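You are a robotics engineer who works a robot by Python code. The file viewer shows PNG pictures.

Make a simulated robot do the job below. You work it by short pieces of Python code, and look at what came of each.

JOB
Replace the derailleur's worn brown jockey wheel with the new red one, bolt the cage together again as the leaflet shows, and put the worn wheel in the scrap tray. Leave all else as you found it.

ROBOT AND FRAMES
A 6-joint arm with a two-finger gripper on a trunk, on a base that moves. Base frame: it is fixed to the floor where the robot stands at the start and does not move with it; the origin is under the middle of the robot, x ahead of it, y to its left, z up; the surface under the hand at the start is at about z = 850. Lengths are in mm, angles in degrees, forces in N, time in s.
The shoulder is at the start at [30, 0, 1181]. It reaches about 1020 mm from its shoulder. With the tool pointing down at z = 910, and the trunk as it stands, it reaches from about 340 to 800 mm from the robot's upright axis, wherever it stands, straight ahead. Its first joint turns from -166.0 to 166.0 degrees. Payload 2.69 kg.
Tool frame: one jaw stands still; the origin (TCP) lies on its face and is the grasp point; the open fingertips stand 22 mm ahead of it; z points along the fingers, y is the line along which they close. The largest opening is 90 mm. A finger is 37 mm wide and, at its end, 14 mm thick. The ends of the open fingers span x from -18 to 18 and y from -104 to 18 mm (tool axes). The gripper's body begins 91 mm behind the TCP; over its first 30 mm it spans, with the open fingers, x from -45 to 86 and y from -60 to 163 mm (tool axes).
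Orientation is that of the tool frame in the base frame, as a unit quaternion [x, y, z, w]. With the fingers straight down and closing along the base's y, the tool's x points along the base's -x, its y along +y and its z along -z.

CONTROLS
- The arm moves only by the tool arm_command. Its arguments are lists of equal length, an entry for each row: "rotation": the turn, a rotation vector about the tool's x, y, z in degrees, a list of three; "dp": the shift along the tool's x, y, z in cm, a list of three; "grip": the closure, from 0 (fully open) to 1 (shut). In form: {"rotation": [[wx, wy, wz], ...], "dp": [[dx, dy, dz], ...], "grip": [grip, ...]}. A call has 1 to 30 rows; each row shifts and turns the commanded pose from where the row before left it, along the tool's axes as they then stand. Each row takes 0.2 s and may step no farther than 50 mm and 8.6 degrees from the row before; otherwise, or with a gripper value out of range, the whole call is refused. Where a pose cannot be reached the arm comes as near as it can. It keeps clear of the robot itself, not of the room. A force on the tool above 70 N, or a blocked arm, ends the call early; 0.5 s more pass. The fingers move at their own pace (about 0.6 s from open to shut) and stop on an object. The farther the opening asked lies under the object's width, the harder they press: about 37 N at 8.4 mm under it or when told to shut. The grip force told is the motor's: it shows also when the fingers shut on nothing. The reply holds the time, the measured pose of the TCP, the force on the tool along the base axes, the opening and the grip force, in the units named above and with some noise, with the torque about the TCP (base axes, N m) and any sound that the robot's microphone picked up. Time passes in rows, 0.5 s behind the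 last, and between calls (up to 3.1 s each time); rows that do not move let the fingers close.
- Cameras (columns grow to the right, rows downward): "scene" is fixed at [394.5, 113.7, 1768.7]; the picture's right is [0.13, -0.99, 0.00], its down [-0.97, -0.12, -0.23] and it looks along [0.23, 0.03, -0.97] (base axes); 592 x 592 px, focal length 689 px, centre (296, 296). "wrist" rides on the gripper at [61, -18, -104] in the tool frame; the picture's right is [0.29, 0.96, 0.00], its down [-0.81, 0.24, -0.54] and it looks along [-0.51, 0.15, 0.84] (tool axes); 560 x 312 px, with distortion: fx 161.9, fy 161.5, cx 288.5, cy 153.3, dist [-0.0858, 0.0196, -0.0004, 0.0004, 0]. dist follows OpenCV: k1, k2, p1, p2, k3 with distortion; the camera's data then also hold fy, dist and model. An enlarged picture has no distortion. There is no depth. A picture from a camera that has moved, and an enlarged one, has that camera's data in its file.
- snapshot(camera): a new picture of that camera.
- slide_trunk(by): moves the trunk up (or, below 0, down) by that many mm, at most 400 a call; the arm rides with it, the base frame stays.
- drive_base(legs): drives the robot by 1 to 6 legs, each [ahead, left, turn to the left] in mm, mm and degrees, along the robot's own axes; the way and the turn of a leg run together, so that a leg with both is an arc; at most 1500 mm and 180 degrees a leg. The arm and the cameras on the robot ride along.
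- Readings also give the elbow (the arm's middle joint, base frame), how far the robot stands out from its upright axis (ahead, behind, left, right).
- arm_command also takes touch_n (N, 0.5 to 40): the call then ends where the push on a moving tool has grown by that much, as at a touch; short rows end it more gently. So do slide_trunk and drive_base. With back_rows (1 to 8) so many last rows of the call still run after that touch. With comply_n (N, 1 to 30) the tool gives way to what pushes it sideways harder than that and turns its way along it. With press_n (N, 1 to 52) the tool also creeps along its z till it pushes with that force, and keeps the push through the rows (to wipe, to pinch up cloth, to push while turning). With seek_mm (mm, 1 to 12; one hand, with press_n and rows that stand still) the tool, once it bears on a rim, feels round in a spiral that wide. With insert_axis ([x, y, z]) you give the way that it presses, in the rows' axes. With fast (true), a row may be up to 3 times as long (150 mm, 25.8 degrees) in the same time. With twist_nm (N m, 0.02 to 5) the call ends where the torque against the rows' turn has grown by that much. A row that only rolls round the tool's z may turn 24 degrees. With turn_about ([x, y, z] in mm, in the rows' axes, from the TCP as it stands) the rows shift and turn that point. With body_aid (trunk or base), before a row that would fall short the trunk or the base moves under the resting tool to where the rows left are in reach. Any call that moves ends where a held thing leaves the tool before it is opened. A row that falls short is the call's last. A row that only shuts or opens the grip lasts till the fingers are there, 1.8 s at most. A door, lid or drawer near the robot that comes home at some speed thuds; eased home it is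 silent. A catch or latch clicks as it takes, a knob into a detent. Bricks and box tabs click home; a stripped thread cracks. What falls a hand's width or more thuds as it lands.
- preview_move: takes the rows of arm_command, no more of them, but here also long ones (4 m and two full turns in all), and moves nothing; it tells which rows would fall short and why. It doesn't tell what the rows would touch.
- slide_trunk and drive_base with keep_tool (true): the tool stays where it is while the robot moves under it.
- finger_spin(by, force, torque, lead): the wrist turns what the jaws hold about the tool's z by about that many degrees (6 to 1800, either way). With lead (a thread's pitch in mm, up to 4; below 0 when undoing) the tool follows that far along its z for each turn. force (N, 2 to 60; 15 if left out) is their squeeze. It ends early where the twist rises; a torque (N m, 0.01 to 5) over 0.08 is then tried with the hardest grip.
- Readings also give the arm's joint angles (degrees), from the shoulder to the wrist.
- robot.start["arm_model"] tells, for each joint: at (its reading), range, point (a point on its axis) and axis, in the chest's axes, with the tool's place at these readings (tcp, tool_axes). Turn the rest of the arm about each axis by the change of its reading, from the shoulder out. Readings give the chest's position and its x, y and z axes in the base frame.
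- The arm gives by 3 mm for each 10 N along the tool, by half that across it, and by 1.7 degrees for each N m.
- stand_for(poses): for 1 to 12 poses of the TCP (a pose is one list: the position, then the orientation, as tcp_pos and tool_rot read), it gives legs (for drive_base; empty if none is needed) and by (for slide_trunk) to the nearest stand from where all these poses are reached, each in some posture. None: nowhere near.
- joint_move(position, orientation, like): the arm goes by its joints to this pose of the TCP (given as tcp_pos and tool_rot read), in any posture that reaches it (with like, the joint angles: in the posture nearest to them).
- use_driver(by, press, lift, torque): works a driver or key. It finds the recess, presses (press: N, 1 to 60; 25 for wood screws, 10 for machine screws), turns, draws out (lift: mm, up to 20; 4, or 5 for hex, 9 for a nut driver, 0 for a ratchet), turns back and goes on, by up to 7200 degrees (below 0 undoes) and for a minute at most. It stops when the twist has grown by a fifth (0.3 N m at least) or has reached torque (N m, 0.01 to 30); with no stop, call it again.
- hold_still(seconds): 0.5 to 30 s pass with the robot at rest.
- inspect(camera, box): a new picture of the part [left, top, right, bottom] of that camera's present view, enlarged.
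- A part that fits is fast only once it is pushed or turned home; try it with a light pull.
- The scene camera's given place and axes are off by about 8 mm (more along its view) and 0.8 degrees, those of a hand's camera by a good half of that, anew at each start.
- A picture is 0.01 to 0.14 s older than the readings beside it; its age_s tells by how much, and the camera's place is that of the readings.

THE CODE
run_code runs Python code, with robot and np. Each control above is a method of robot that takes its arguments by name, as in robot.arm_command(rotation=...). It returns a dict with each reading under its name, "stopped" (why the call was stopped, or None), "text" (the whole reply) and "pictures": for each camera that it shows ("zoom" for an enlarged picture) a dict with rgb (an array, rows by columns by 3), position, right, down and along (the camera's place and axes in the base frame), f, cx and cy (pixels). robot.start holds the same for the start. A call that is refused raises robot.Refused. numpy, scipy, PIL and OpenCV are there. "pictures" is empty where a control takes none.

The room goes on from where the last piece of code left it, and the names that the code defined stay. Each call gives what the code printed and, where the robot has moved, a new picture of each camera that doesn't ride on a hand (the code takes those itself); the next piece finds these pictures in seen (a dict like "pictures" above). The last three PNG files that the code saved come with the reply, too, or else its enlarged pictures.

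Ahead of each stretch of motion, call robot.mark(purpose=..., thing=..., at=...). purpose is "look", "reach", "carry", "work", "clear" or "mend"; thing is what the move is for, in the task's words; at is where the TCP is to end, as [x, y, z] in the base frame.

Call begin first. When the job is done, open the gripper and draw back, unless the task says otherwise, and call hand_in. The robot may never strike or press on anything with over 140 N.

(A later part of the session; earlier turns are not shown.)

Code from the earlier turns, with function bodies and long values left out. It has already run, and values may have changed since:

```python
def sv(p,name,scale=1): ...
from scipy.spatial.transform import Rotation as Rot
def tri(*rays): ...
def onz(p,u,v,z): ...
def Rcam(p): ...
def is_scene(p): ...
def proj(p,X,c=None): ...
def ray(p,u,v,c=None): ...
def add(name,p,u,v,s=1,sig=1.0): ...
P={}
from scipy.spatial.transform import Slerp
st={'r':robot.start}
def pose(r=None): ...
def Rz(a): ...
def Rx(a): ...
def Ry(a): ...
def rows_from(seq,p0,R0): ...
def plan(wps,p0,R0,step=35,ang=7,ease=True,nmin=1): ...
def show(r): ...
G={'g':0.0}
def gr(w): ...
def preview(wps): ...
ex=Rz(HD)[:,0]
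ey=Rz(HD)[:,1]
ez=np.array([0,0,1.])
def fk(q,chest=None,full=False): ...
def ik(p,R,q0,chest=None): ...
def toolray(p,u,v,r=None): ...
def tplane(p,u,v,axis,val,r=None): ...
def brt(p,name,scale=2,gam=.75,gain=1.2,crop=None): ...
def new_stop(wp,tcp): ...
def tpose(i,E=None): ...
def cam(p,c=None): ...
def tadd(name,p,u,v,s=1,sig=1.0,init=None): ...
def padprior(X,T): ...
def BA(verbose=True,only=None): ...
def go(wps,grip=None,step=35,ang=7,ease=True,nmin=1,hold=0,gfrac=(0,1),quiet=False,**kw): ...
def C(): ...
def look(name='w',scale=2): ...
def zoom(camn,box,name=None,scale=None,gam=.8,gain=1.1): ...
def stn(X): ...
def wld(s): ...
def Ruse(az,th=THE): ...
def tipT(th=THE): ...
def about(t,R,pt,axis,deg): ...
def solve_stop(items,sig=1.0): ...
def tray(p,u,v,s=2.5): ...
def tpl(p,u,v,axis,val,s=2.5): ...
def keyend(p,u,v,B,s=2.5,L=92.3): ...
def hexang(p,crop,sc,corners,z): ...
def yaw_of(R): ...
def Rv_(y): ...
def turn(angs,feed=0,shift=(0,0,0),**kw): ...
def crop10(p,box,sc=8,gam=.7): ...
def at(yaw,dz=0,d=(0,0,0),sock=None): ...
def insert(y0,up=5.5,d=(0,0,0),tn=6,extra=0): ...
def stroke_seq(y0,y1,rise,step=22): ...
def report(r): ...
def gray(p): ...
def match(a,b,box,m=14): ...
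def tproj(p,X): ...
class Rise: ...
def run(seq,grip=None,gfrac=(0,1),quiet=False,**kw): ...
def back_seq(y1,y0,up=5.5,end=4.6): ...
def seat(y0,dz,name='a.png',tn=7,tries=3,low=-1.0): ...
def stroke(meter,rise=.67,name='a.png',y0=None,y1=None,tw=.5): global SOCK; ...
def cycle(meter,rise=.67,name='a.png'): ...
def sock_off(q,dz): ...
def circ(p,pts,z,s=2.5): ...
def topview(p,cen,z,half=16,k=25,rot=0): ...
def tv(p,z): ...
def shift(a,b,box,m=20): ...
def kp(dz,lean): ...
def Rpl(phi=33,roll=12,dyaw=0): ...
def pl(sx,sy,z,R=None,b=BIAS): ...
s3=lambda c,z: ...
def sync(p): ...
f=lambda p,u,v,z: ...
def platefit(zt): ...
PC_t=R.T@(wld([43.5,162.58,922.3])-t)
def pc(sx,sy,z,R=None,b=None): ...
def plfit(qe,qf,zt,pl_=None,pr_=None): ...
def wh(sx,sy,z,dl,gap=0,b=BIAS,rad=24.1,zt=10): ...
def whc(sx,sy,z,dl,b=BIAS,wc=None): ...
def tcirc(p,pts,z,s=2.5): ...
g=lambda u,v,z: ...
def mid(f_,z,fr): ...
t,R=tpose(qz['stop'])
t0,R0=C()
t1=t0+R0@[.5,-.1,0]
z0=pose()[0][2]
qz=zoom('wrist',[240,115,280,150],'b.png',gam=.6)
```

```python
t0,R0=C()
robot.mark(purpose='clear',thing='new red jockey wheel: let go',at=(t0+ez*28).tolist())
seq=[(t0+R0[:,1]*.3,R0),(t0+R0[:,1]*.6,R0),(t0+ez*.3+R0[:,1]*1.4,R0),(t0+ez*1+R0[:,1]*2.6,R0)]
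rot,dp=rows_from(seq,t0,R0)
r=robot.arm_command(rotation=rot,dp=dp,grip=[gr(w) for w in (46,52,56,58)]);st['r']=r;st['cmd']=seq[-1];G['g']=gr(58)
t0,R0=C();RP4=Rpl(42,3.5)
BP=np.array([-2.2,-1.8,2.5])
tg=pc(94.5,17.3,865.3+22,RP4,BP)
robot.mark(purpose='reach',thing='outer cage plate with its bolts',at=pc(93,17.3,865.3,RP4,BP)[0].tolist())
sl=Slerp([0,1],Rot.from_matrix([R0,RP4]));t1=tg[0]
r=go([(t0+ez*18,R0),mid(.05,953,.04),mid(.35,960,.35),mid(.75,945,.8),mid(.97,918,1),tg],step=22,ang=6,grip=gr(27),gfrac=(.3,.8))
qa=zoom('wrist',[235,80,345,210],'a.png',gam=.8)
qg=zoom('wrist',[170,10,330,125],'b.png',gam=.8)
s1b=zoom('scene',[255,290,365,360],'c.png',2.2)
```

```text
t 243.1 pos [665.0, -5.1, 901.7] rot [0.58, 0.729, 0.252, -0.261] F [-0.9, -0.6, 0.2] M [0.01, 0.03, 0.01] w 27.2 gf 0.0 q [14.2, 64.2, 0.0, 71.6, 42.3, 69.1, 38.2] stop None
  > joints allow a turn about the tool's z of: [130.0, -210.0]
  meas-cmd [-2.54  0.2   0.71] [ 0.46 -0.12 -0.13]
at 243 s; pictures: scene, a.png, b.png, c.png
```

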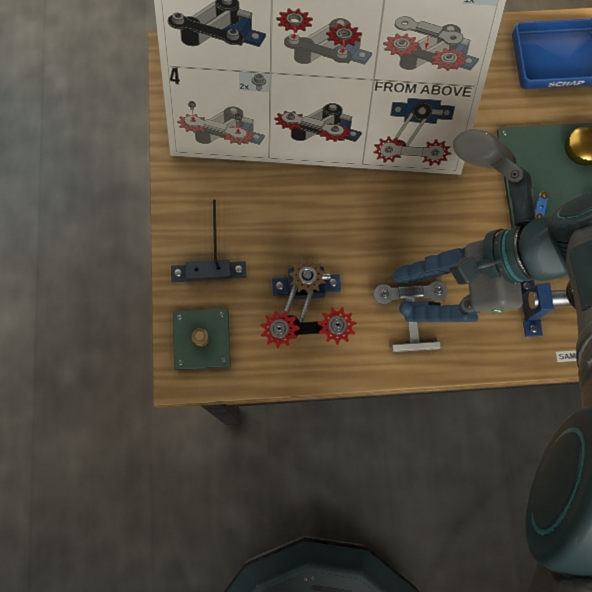

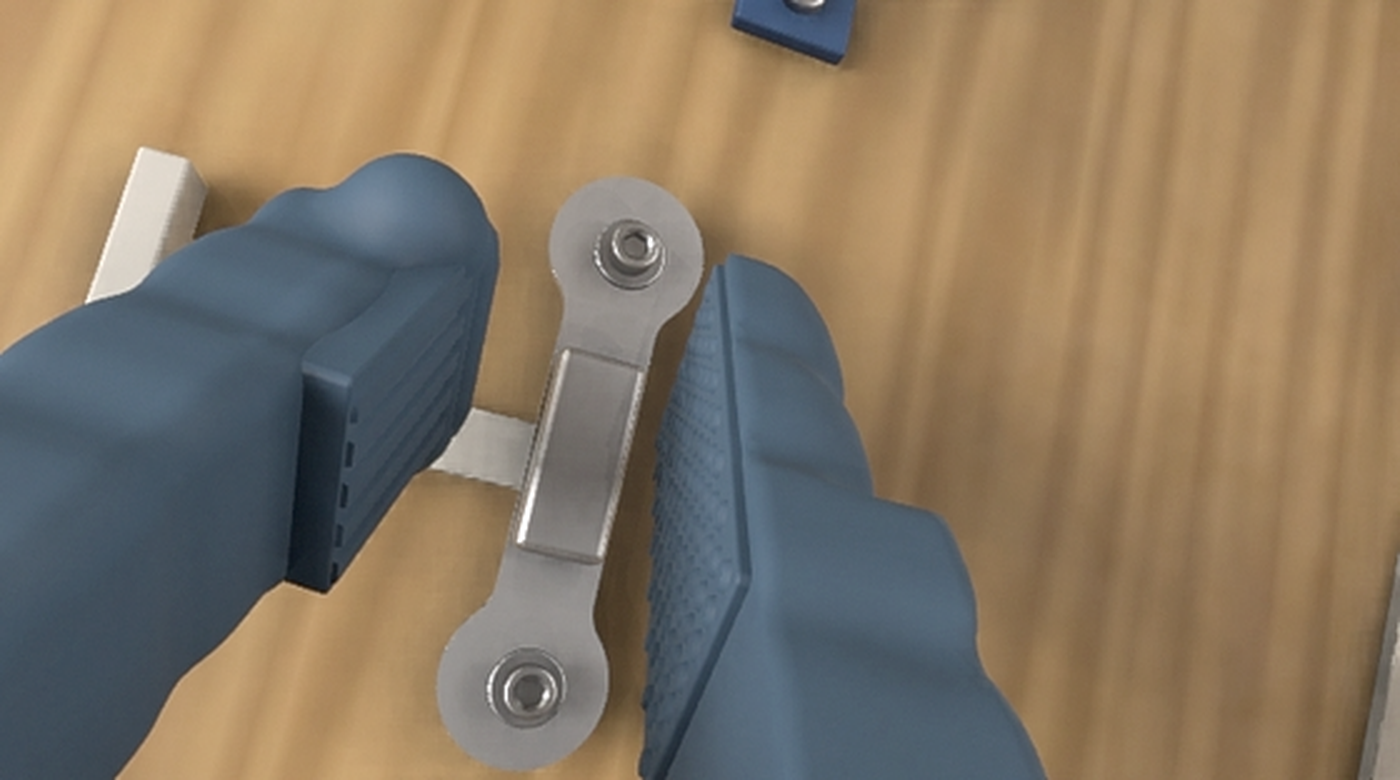

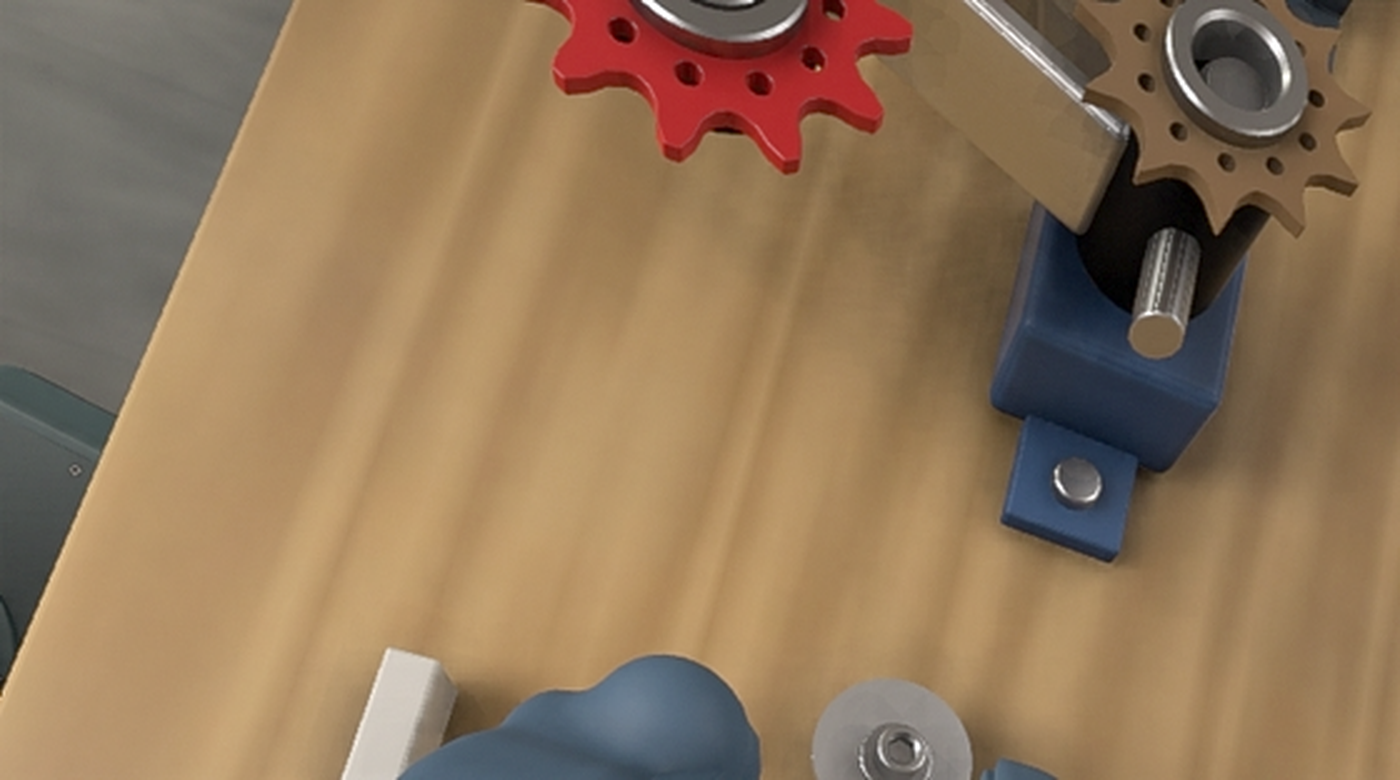

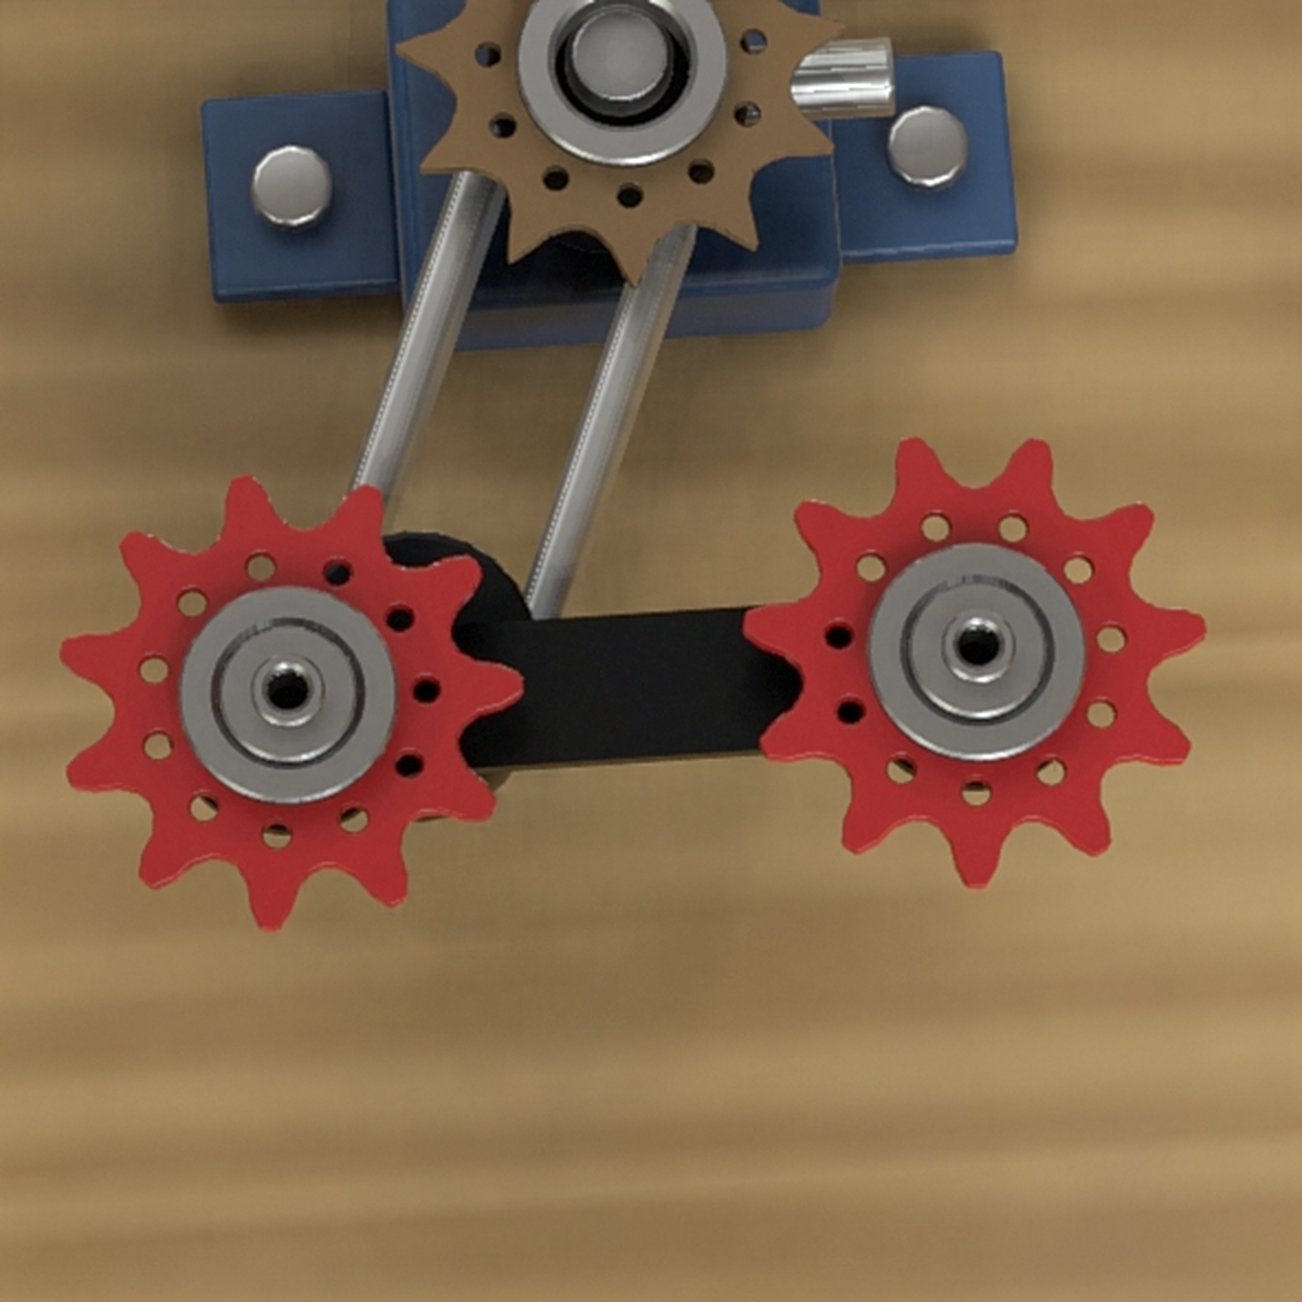

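```python
solve_stop([('rivet R',qg,1078,481,2.5),('nbA',qg,388,648,2.5),('nbB',qg,438,660,2.5)])
print(qa['stop'],qg['stop'])
t,R=tpose(qg['stop']);BP=t-C()[0];print('PC now',stn(t+R@PC_t),BP)
for zt in (864.8,):
    a=s3(circ(qa,[(550,245),(570,198),(625,177),(680,200),(703,260),(685,305),(560,288)],zt),zt);b=s3(circ(qa,[(437,685),(455,635),(460,745),(520,770),(580,745),(608,685),(600,645)],zt),zt);print(a,b,a[1]-b[1])
cx,cy=(a[:2]+b[:2])/2;yw=np.degrees(np.arctan2(-(a[0]-b[0]),a[1]-b[1]));print(cx,cy,yw)
RP5=Rz(np.clip(yw,-1,1))@RP4
r=go([pc(cx+2.4,cy,874,RP5,BP),pc(cx+2.0,cy,865.0,RP5,BP)],step=6,touch_n=3,grip=gr(23))
qa=zoom('wrist',[235,90,345,220],'a.png',gam=.8)
qg=zoom('wrist',[170,10,330,125],'b.png',gam=.8)
```

```text
stop 100 e [-0.16 -0.09 -0.44  0.   -0.01  0.05] res [-0.9 -0.7 -1.2 -0.3  1.8  0.9]
100 100
PC now [ 93.75  18.5  886.86] [-3.2  -0.9   2.08]
[ 93.07  54.53 864.8   13.63   0.17] [ 92.8  -19.99 864.8   13.45   0.07] 74.51890257919939
92.9334905153647 17.268002085944843 -0.20385018604183916
t 245.2 pos [664.6, -7.1, 881.0] rot [0.581, 0.73, 0.249, -0.261] F [0.5, -0.6, -0.2] M [-0.01, 0.02, -0.01] w 22.8 gf 0.0 q [14.2, 66.8, 0.0, 69.8, 42.1, 68.5, 37.9] stop None
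  > joints allow a turn about the tool's z of: [130.0, -210.0]
  meas-cmd [-4.37 -0.94  1.89] [0.15 0.08 0.15]
at 245 s; pictures: scene, a.png, b.png
```

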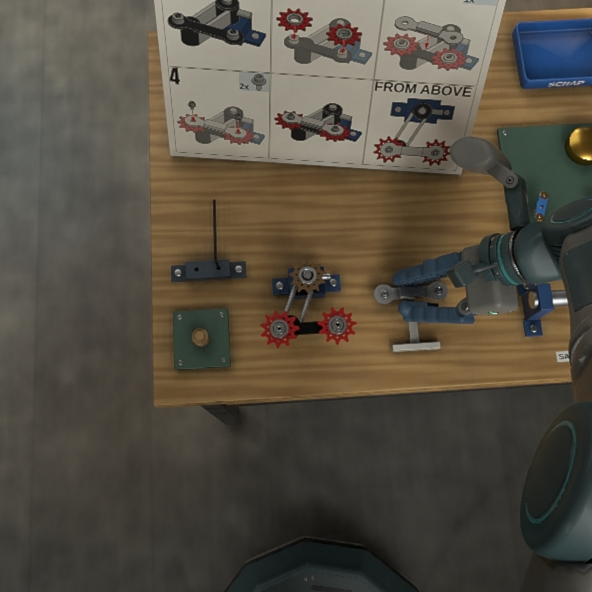

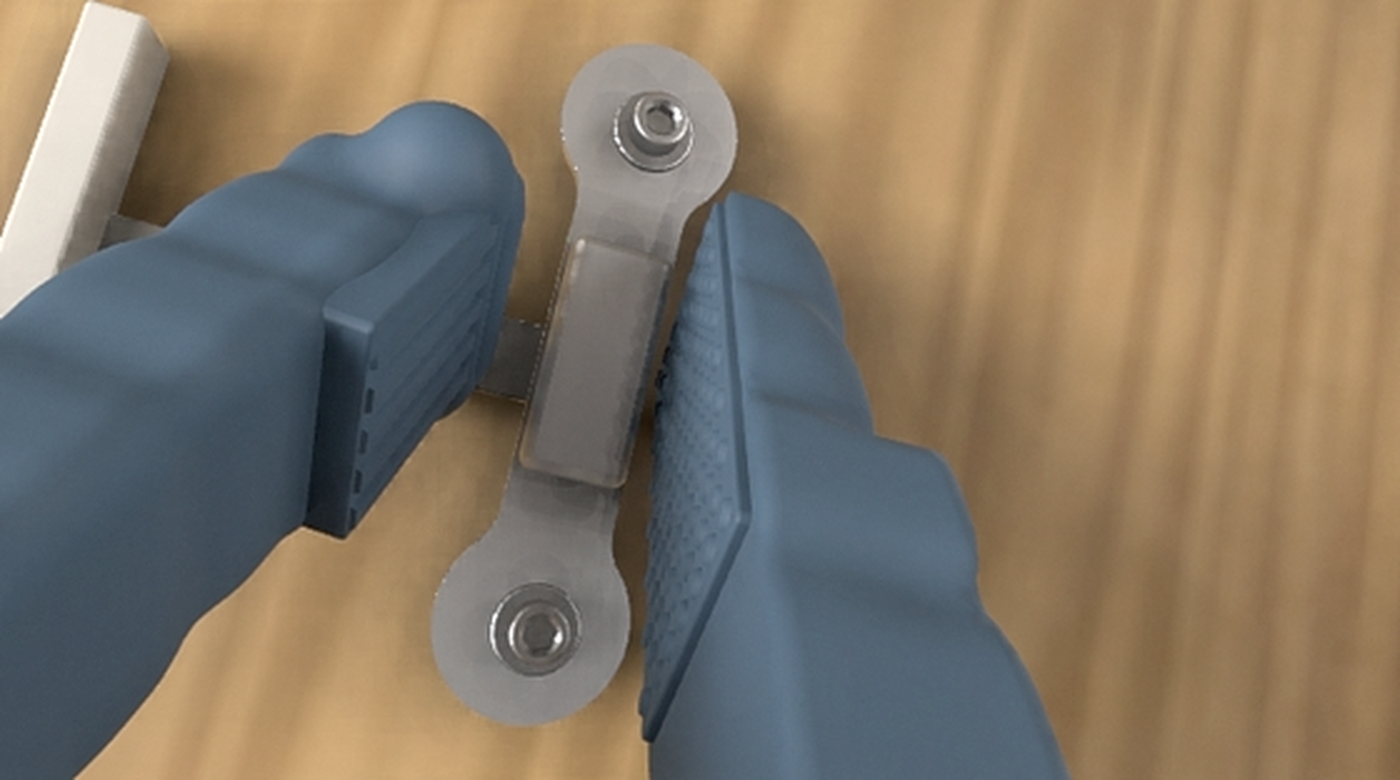

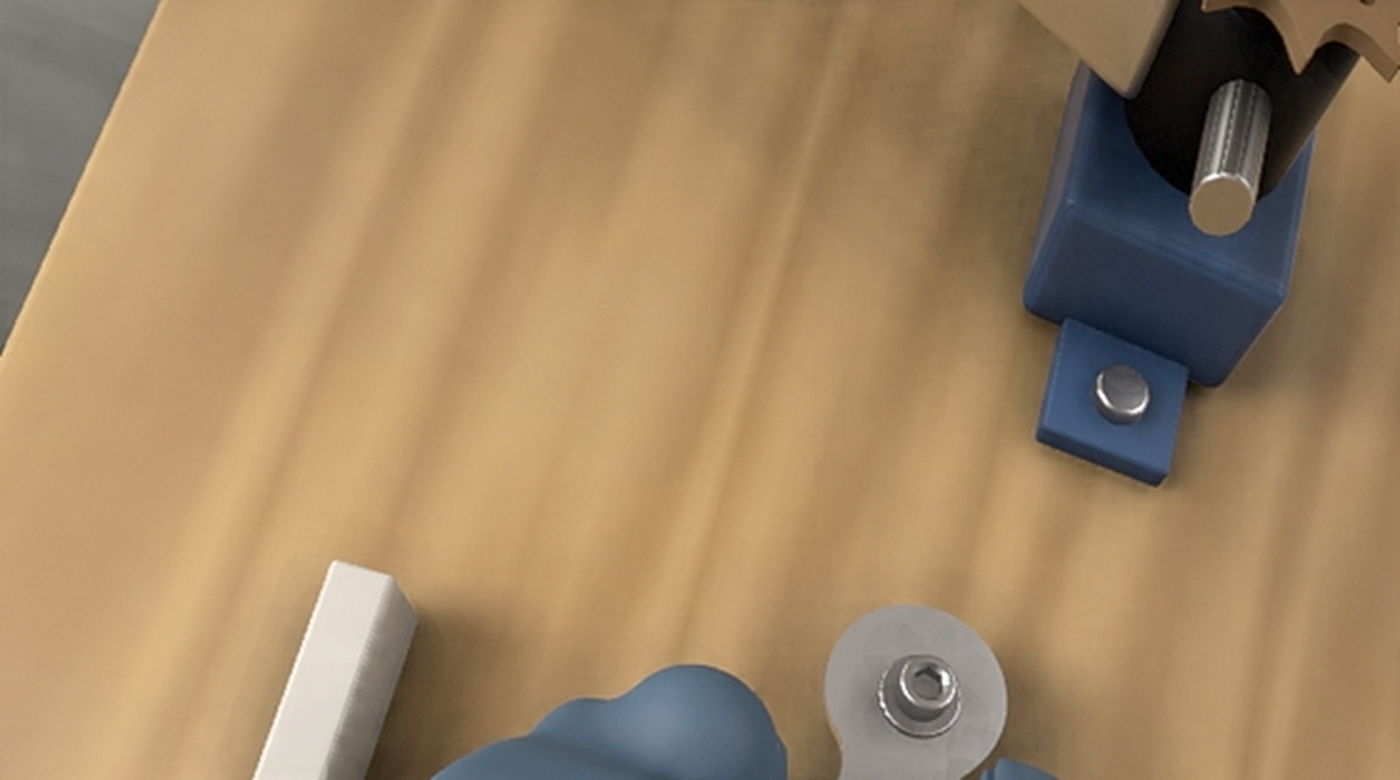

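```python
t0,R0=C();t1,R1=about(t0-ex*.7+ey*.5,R0,t0+R0@PC_t,ez,-.5)
seq=[((t0+t1)/2,R0)]+[(t1,R1)]*6
rot,dp=rows_from(seq,t0,R0)
r=robot.arm_command(rotation=rot,dp=dp,grip=[gr(w) for w in (20,17.5,15.5,13,10,7,7)]);st['r']=r;st['cmd']=seq[-1];G['g']=gr(7);show(r)
assert r['gripper_width']>12
robot.mark(purpose='carry',thing='outer cage plate with its bolts back onto the posts',at=pc(43.6,162,919.5,R1,BP)[0].tolist())
r=run([(t1+ez*z,R1) for z in (.7,2.5,5.5,9,12)],touch_n=5)
qe=zoom('wrist',[268,93,313,138],'a.png',gam=.8)
qf=zoom('wrist',[245,160,295,215],'b.png',gam=.8)
s2=zoom('scene',[365,265,465,365],'c.png',2)
```

```text
t 247.1 pos [665.4, -7.2, 881.1] rot [0.584, 0.727, 0.251, -0.26] F [0.3, -0.5, 0.2] M [0.0, 0.0, 0.01] w 14.0 gf 37.2 q [14.3, 66.6, 0.0, 70.4, 42.6, 68.1, 37.8] stop None
  > mean force: [0.02, 0.02, 0.02] | joints allow a turn about the tool's z of: [130.0, -210.0]
t 248.6 pos [665.6, -6.3, 892.6] rot [0.584, 0.727, 0.251, -0.261] F [0.0, 0.7, -1.0] M [0.01, 0.02, -0.01] w 14.0 gf 36.6 q [14.2, 65.3, 0.0, 70.9, 42.4, 68.7, 38.4] stop None
  > joints allow a turn about the tool's z of: [130.0, -210.0]
  meas-cmd [-2.61 -0.44  1.49] [0.31 0.12 0.14]
at 249 s; pictures: scene, a.png, b.png, c.png
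```

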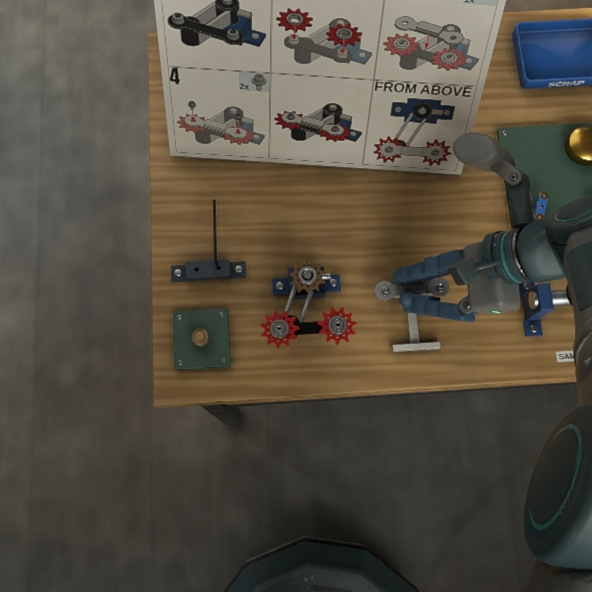

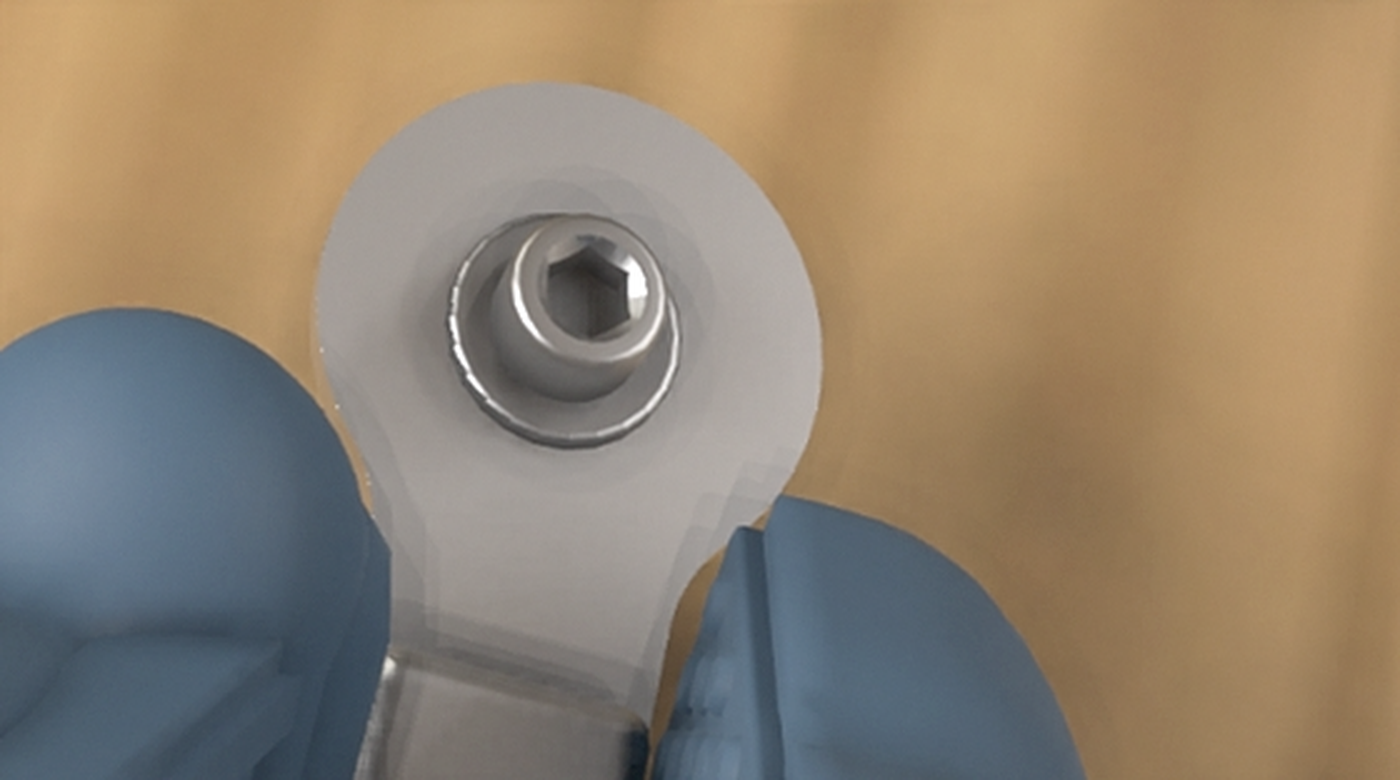

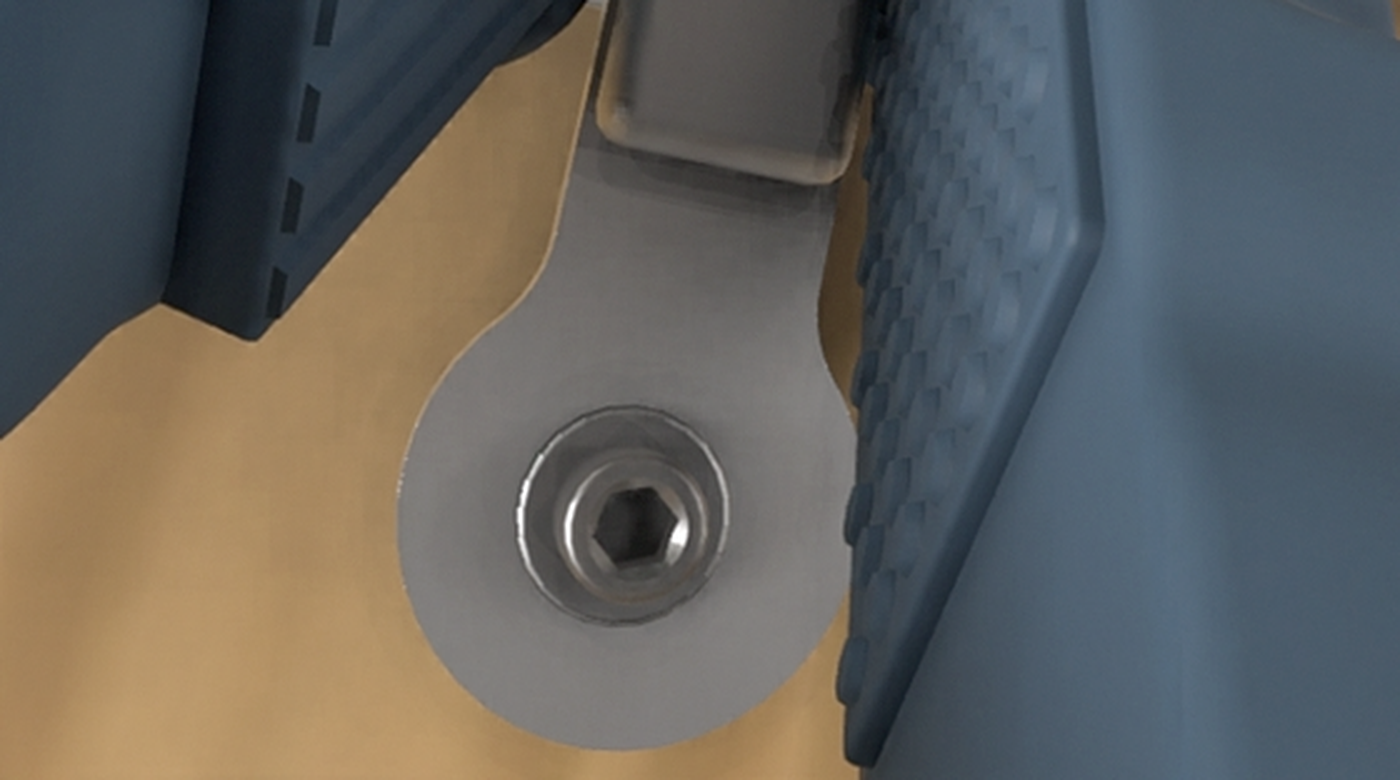

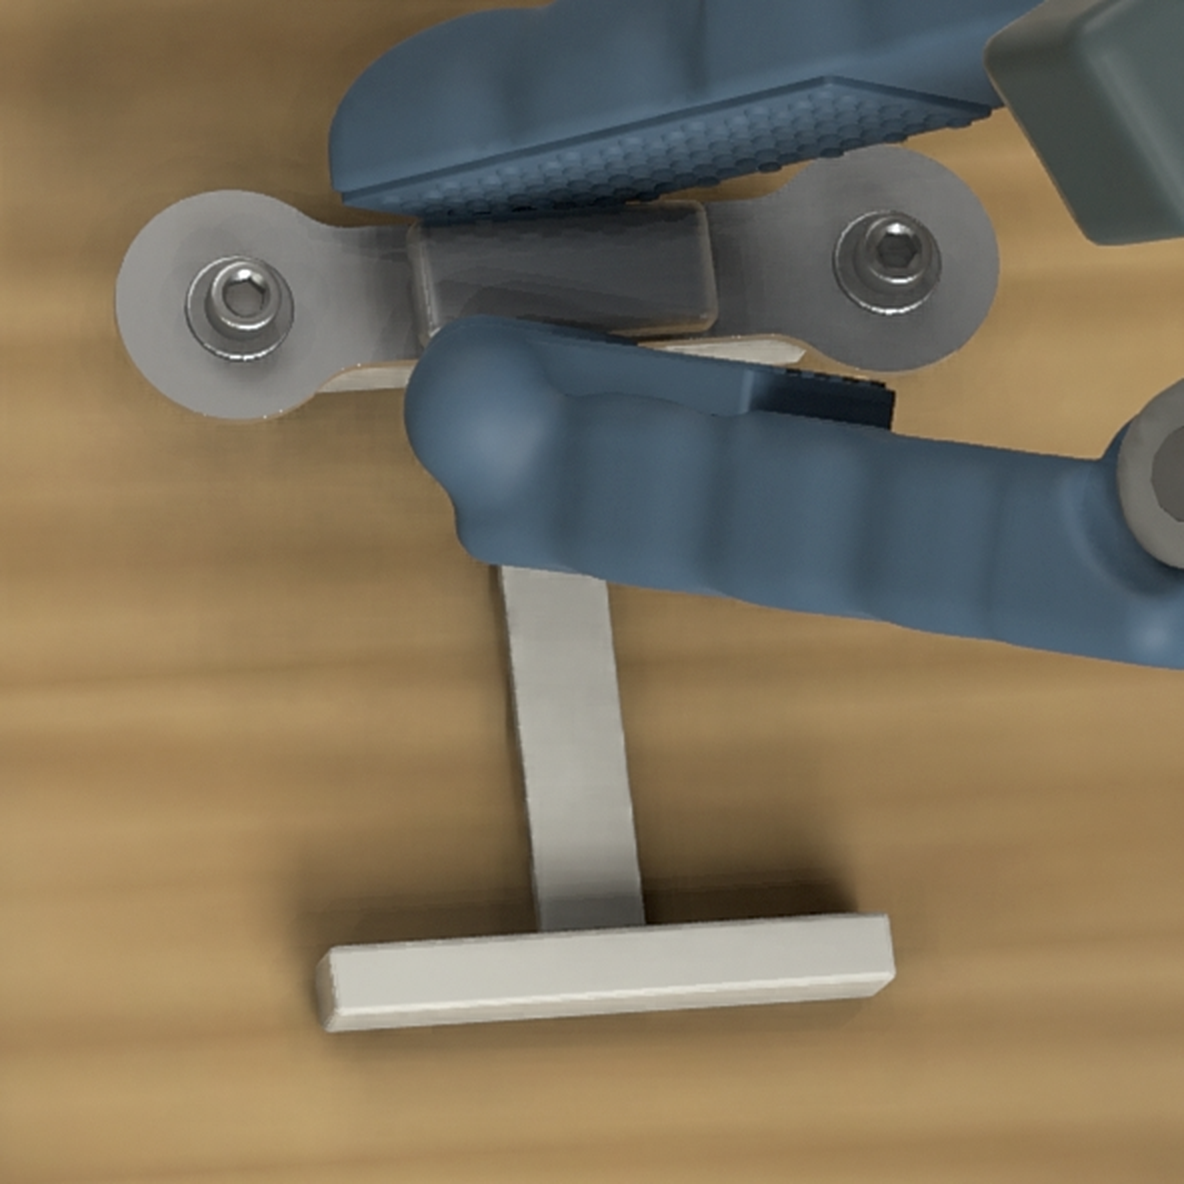

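```python
print(qe['stop'],qf['stop']);t,R=tpose(qe['stop']);zn=stn(t+R@PC_t)[2];print(zn)
PLp=[(318,310),(340,205),(415,118),(545,81),(668,108),(776,210),(822,355),(798,465)]
PRp=[(399,520),(420,410),(420,622),(505,716),(622,751),(755,703),(835,606),(845,400)]
FLp=[(449,320),(478,246),(552,213),(681,338),(574,446),(487,407),(650,412)];HLp=[(541,283),(588,235),(647,291),(596,340)]
FRp=[(517,517),(627,406),(729,506),(620,625),(552,440),(700,437),(545,589)];HRp=[(589,528),(640,478),(686,525),(637,574)]
def allfit(zt):
    o={}
    for k,q,pp,dz in (('pL',qe,PLp,0),('pR',qf,PRp,0),('fL',qe,FLp,1),('fR',qf,FRp,1),('hL',qe,HLp,6.1),('hR',qf,HRp,6.1)):o[k]=s3(circ(q,pp,zt+dz),zt+dz)
    return o
zt=zn
for i in range(3):
    o=allfit(zt);sp=o['pL'][1]-o['pR'][1];zt+=(sp-73.9)/73.9*128
print(zt,sp)
for k in o:print(k,o[k])
print('head-flange',o['hL'][:2]-o['fL'][:2],o['hR'][:2]-o['fR'][:2],'flange-plate',o['fL'][:2]-o['pL'][:2],o['fR'][:2]-o['pR'][:2])
print('rib',f(qf,597,120,zt+4.5),f(qf,856,120,zt+4.5),'plate',f(qf,570,190,zt),f(qf,834,210,zt))
g=lambda u,v,z:stn(onz(s2,u/2,v/2,z))
print('scene',g(233,304,zt),g(886,258,zt),'fl',g(241,308,zt+1),g(889,263,zt+1),'hd',g(246,293,zt+6.1),g(896,247,zt+6.1))
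```

```text
102 102
877.0537668286505
878.5354104687299 73.90112366261394
pL [ 93.96  54.48 878.53  13.44   0.09]
pR [ 94.51 -19.42 878.53  13.41   0.12]
fL [ 93.31  53.81 879.53   6.12   0.07]
fR [ 93.85 -19.96 879.53   6.01   0.06]
hL [ 93.58  54.03 884.63   2.71   0.01]
hR [ 93.99 -19.89 884.63   2.61   0.05]
head-flange [0.26 0.22] [0.14 0.07] flange-plate [-0.64 -0.67] [-0.66 -0.54]
rib [ 86.96   1.37 883.04] [101.6    4.58 883.04] plate [ 86.74  -2.66 878.54] [102.31  -0.6  878.54]
scene [ 93.85  54.85 878.54] [ 94.4  -19.7  878.54] fl [ 93.07  54.15 879.54] [ 93.54 -19.73 879.54] hd [ 93.46  54.21 884.64] [ 94.03 -19.52 884.64]
at 249 s; pictures: none, as the robot has not moved
```

```python
toT=lambda s:R.T@(wld(s[:3])-t)
PLT={k:toT(o[k]) for k in o}
PLT['ez']=R.T@ez
PC_t=(PLT['pL']+PLT['pR'])/2;BC_t=(PLT['fL']+PLT['fR'])/2-PLT['ez']*1.0
g=lambda u,v,z:onz(s1b,u/2.2,v/2.2,z)
P['boreL']=g(288,690,919.3);P['boreR']=g(979,646,919.3);print(stn(P['boreL']),stn(P['boreR']))
HLs=[(260,567),(338,572),(400,618),(426,689),(409,765),(354,819),(277,836),(204,809),(158,745),(153,669),(192,601)]
HRs=[(935,526),(1013,526),(1078,569),(1111,639),(1101,714),(1051,771),(976,793),(901,771),(850,711),(838,636),(871,567)]
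WH={}
for nm,HH in (('L',HLs),('R',HRs)):
    Q=np.array([stn(g(u,v,912.8)) for u,v in HH]);c=Q.mean(0);an=np.arctan2(Q[:,1]-c[1],Q[:,0]-c[0]);a0=np.angle(np.mean(np.exp(11j*an)))/11;rr=np.linalg.norm(Q-c,axis=1).mean()
    WH[nm]=(c,a0,rr);print(nm,c,np.degrees(a0),rr)
yw=np.degrees(np.arctan2(-(o['fL'][0]-o['fR'][0]),o['fL'][1]-o['fR'][1]));print('bolt line yaw',yw)
RP6=Rz(-yw)@C()[1];BP=np.array([-2.4,-1.2,2.3])
def bc(sx,sy,z,R=None,b=None):
    R=RP6 if R is None else R
    return (wld([sx,sy,z])-R@BC_t-(BP if b is None else b),R)
cx,cy=stn((P['boreL']+P['boreR'])/2)[:2]
r=go([bc(93,18,900),bc(86,36,934),bc(64,95,949),bc(47,150,949),bc(cx+.5,cy,942),bc(cx+.5,cy,931.5)],step=17)
qe=zoom('wrist',[268,93,313,138],'a.png',gam=.8)
qf=zoom('wrist',[245,160,295,215],'b.png',gam=.8)
s2=zoom('scene',[255,300,335,360],'c.png',2)
```

```text
[ 43.13 198.76 919.3 ] [ 43.08 124.9  919.3 ]
L [ 43.53 198.83 912.8 ] 8.219812160148946 14.897514918907723
R [ 43.35 124.89 912.8 ] 12.08837156793117 14.872776962462439
bolt line yaw 0.4168363941632532
t 252.5 pos [586.4, 124.3, 946.5] rot [0.587, 0.724, 0.252, -0.26] F [-0.1, 0.6, -1.8] M [-0.02, 0.01, 0.0] w 14.0 gf 36.9 q [3.5, 49.4, 0.0, 97.3, 52.9, 56.6, 35.0] stop None
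  > joints allow a turn about the tool's z of: [130.0, -200.0]
  meas-cmd [-2.83 -1.45  2.59] [0.33 0.14 0.05]
at 253 s; pictures: scene, a.png, b.png, c.png
```

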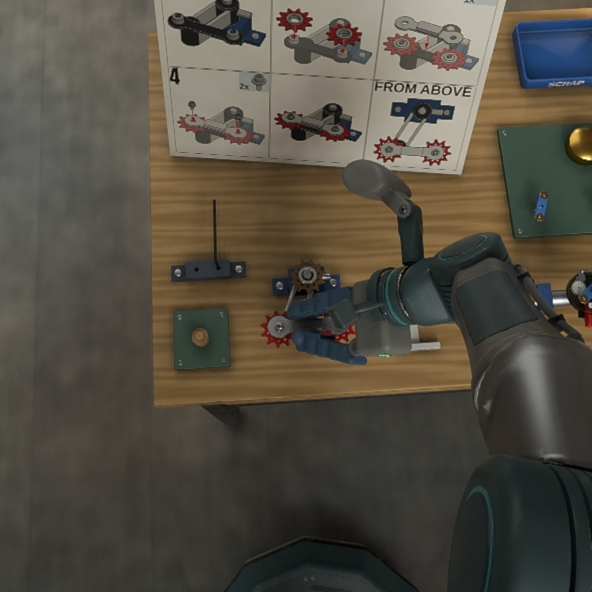

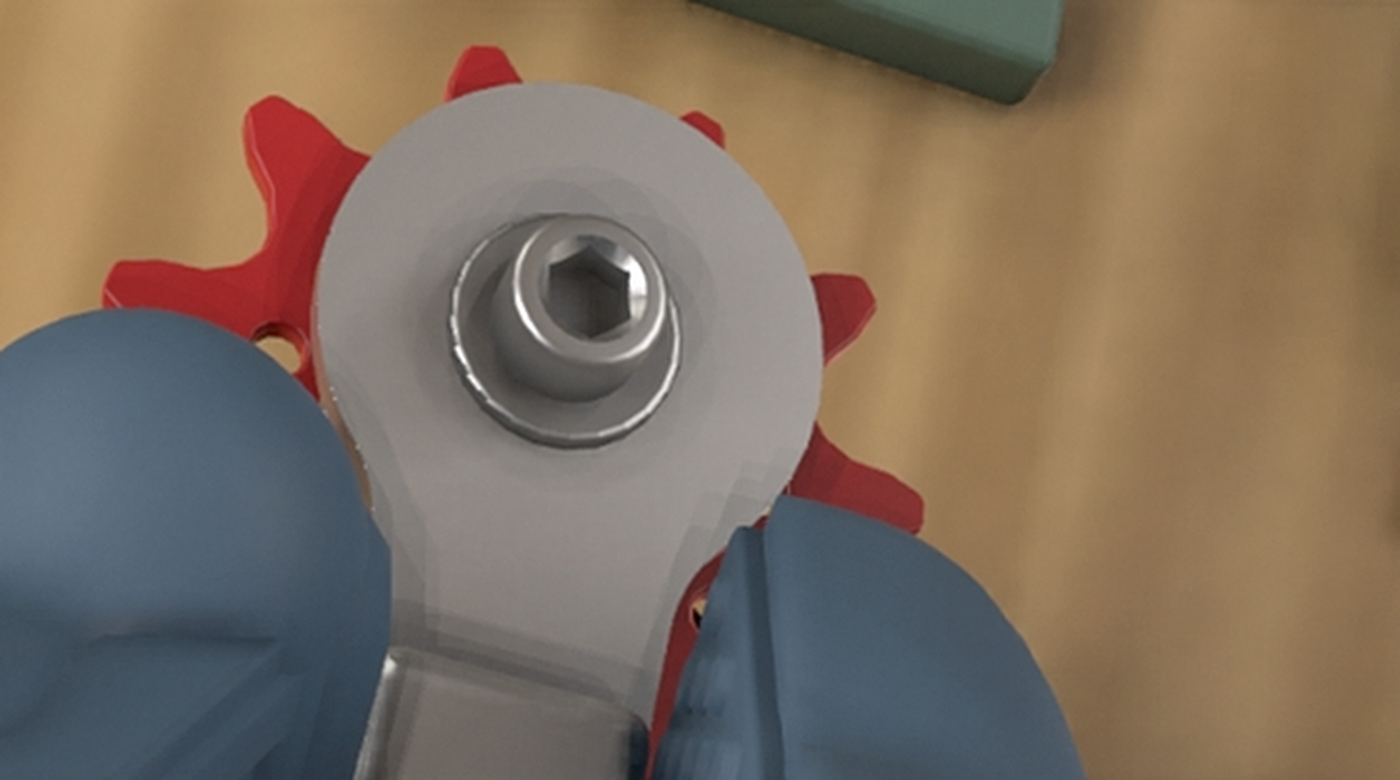

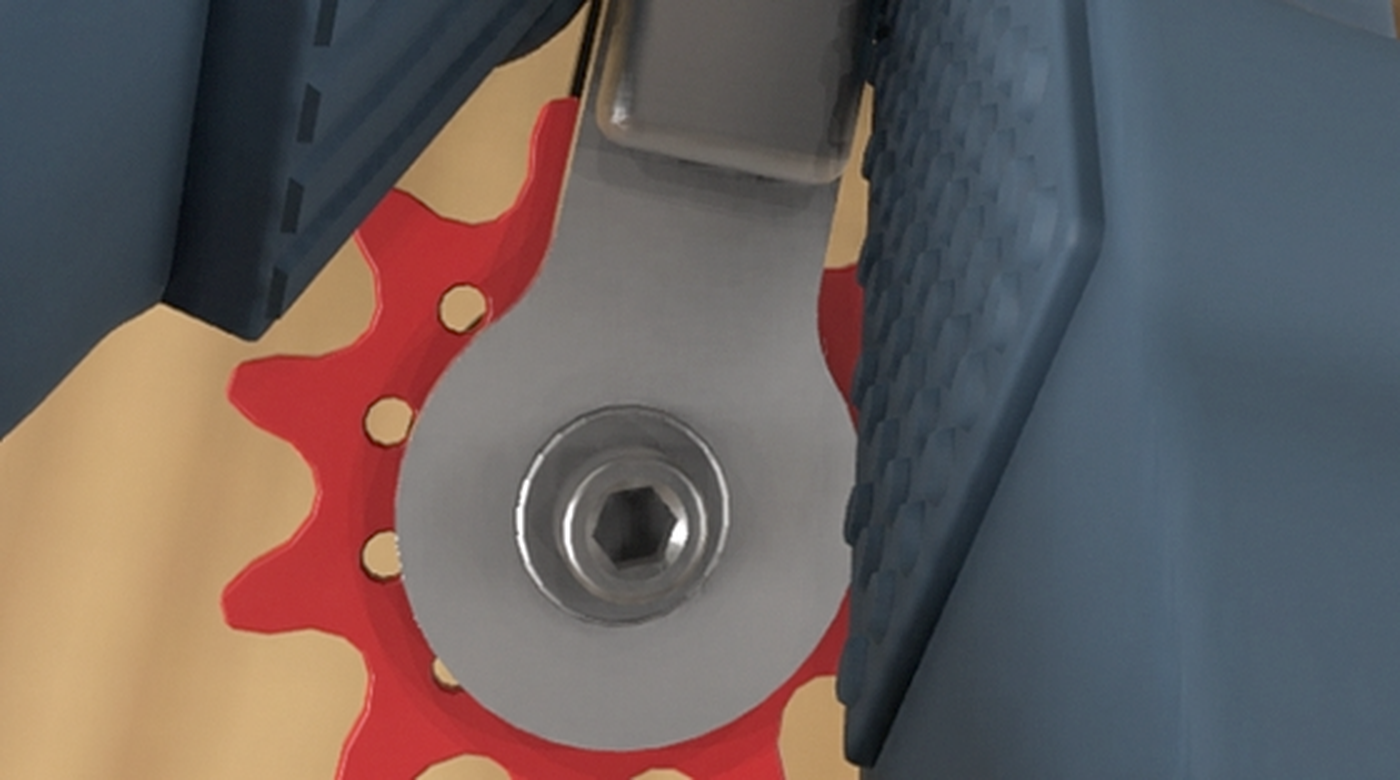

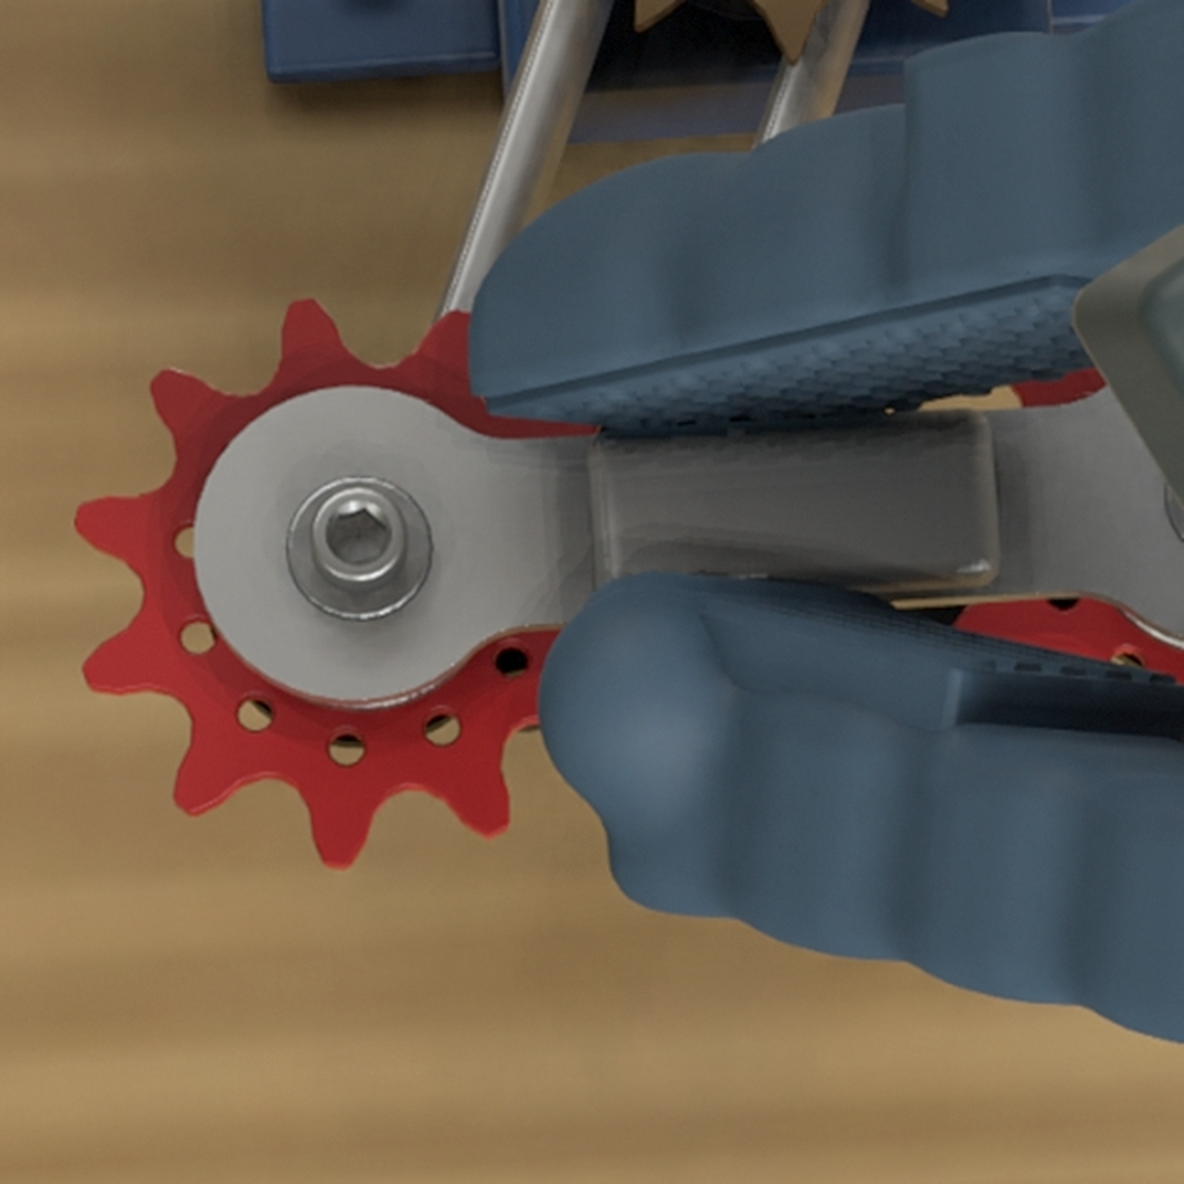

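```python
def wheelpts():
    H=[];T=[]
    for nm in 'LR':
        c=stn(P['bore'+nm])+[.1,0,0];a0=WH[nm][1]
        for k in range(11):
            a=a0+2*np.pi*k/11;d=np.array([np.cos(a),np.sin(a),0])
            H.append(wld(np.r_[c[:2],913.7]+d*14.89));T.append(wld(np.r_[c[:2],914.2]+d*25.1))
    return np.array(H),np.array(T)
WHp,WTp=wheelpts()
def locate(items):
    it=[]
    for kind,p,u,v in items:
        X=WHp if kind=='h' else WTp;j=np.argmin(np.linalg.norm(proj(p,X)*2.5-[u,v],axis=1));it.append((X[j],p,u,v,2.5))
    solve_stop(it,sig=1.5);t,R=tpose(it[0][1]['stop'])
    out={}
    for s in 'LR':
        b=stn(P['bore'+s]);fl=stn(t+R@(PLT['f'+s]-PLT['ez']));pp=stn(t+R@PLT['p'+s]);out[s]=(fl-b,pp-b);print(s,'bolt',fl-b,'plate',pp-b)
    print('t-cmd',t-C()[0]);return out
of=locate([('h',qf,463,308),('h',qf,388,421),('h',qf,385,555),('t',qf,231,381),('t',qf,223,608),('t',qe,262,101),('t',qe,483,47),('t',qe,110,280),('t',qe,870,291),('t',qe,708,116)])
t,R=tpose(qe['stop']);zt=stn(t+R@PC_t)[2]
g=lambda u,v,z:stn(onz(s2,u/2,v/2,z))
print('scene flange L - bore',g(359,548,zt+1)-stn(P['boreL']))
```

```text
stop 103 e [-0.77 -0.2   0.93 -0.    0.01  0.03] res [ 0.1 -0.3  0.4 -0.3  0.6 -0.2 -0.4 -0.3  0.1  1.3 -1.4  0.4  0.4 -0.4 -1.2 -1.2  0.5  0.1  0.8  0.8]
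L bolt [-1.29 -0.13 12.98] plate [-0.64  0.54 12.98]
R bolt [-1.25 -0.03 13.09] plate [-0.59  0.5  13.09]
t-cmd [-4.08 -1.73  3.14]
scene flange L - bore [-1.37 -0.1  14.04]
at 253 s; pictures: none, as the robot has not moved
```

```python
t0,R0=C();t1=t0+ex*1.0+ey*.1
r=run([(t0+ex*.7-ez*.8,R0),(t1-ez*2.2,R0),(t1-ez*3,R0)],touch_n=4)
qe0,qf0=qe,qf
qe=zoom('wrist',[268,93,313,138],'a.png',gam=.8)
qf=zoom('wrist',[245,160,295,215],'b.png',gam=.8)
s2=zoom('scene',[255,300,335,360],'c.png',2)
```

```text
t 253.4 pos [586.6, 124.6, 944.1] rot [0.587, 0.724, 0.252, -0.26] F [-0.2, 0.1, -0.1] M [-0.04, 0.01, 0.03] w 14.0 gf 37.4 q [3.6, 49.7, 0.0, 97.1, 52.9, 56.5, 34.9] stop None
  > joints allow a turn about the tool's z of: [130.0, -200.0]
  meas-cmd [-3.59 -1.45  3.19] [0.33 0.14 0.05]
at 253 s; pictures: scene, a.png, b.png, c.png
```

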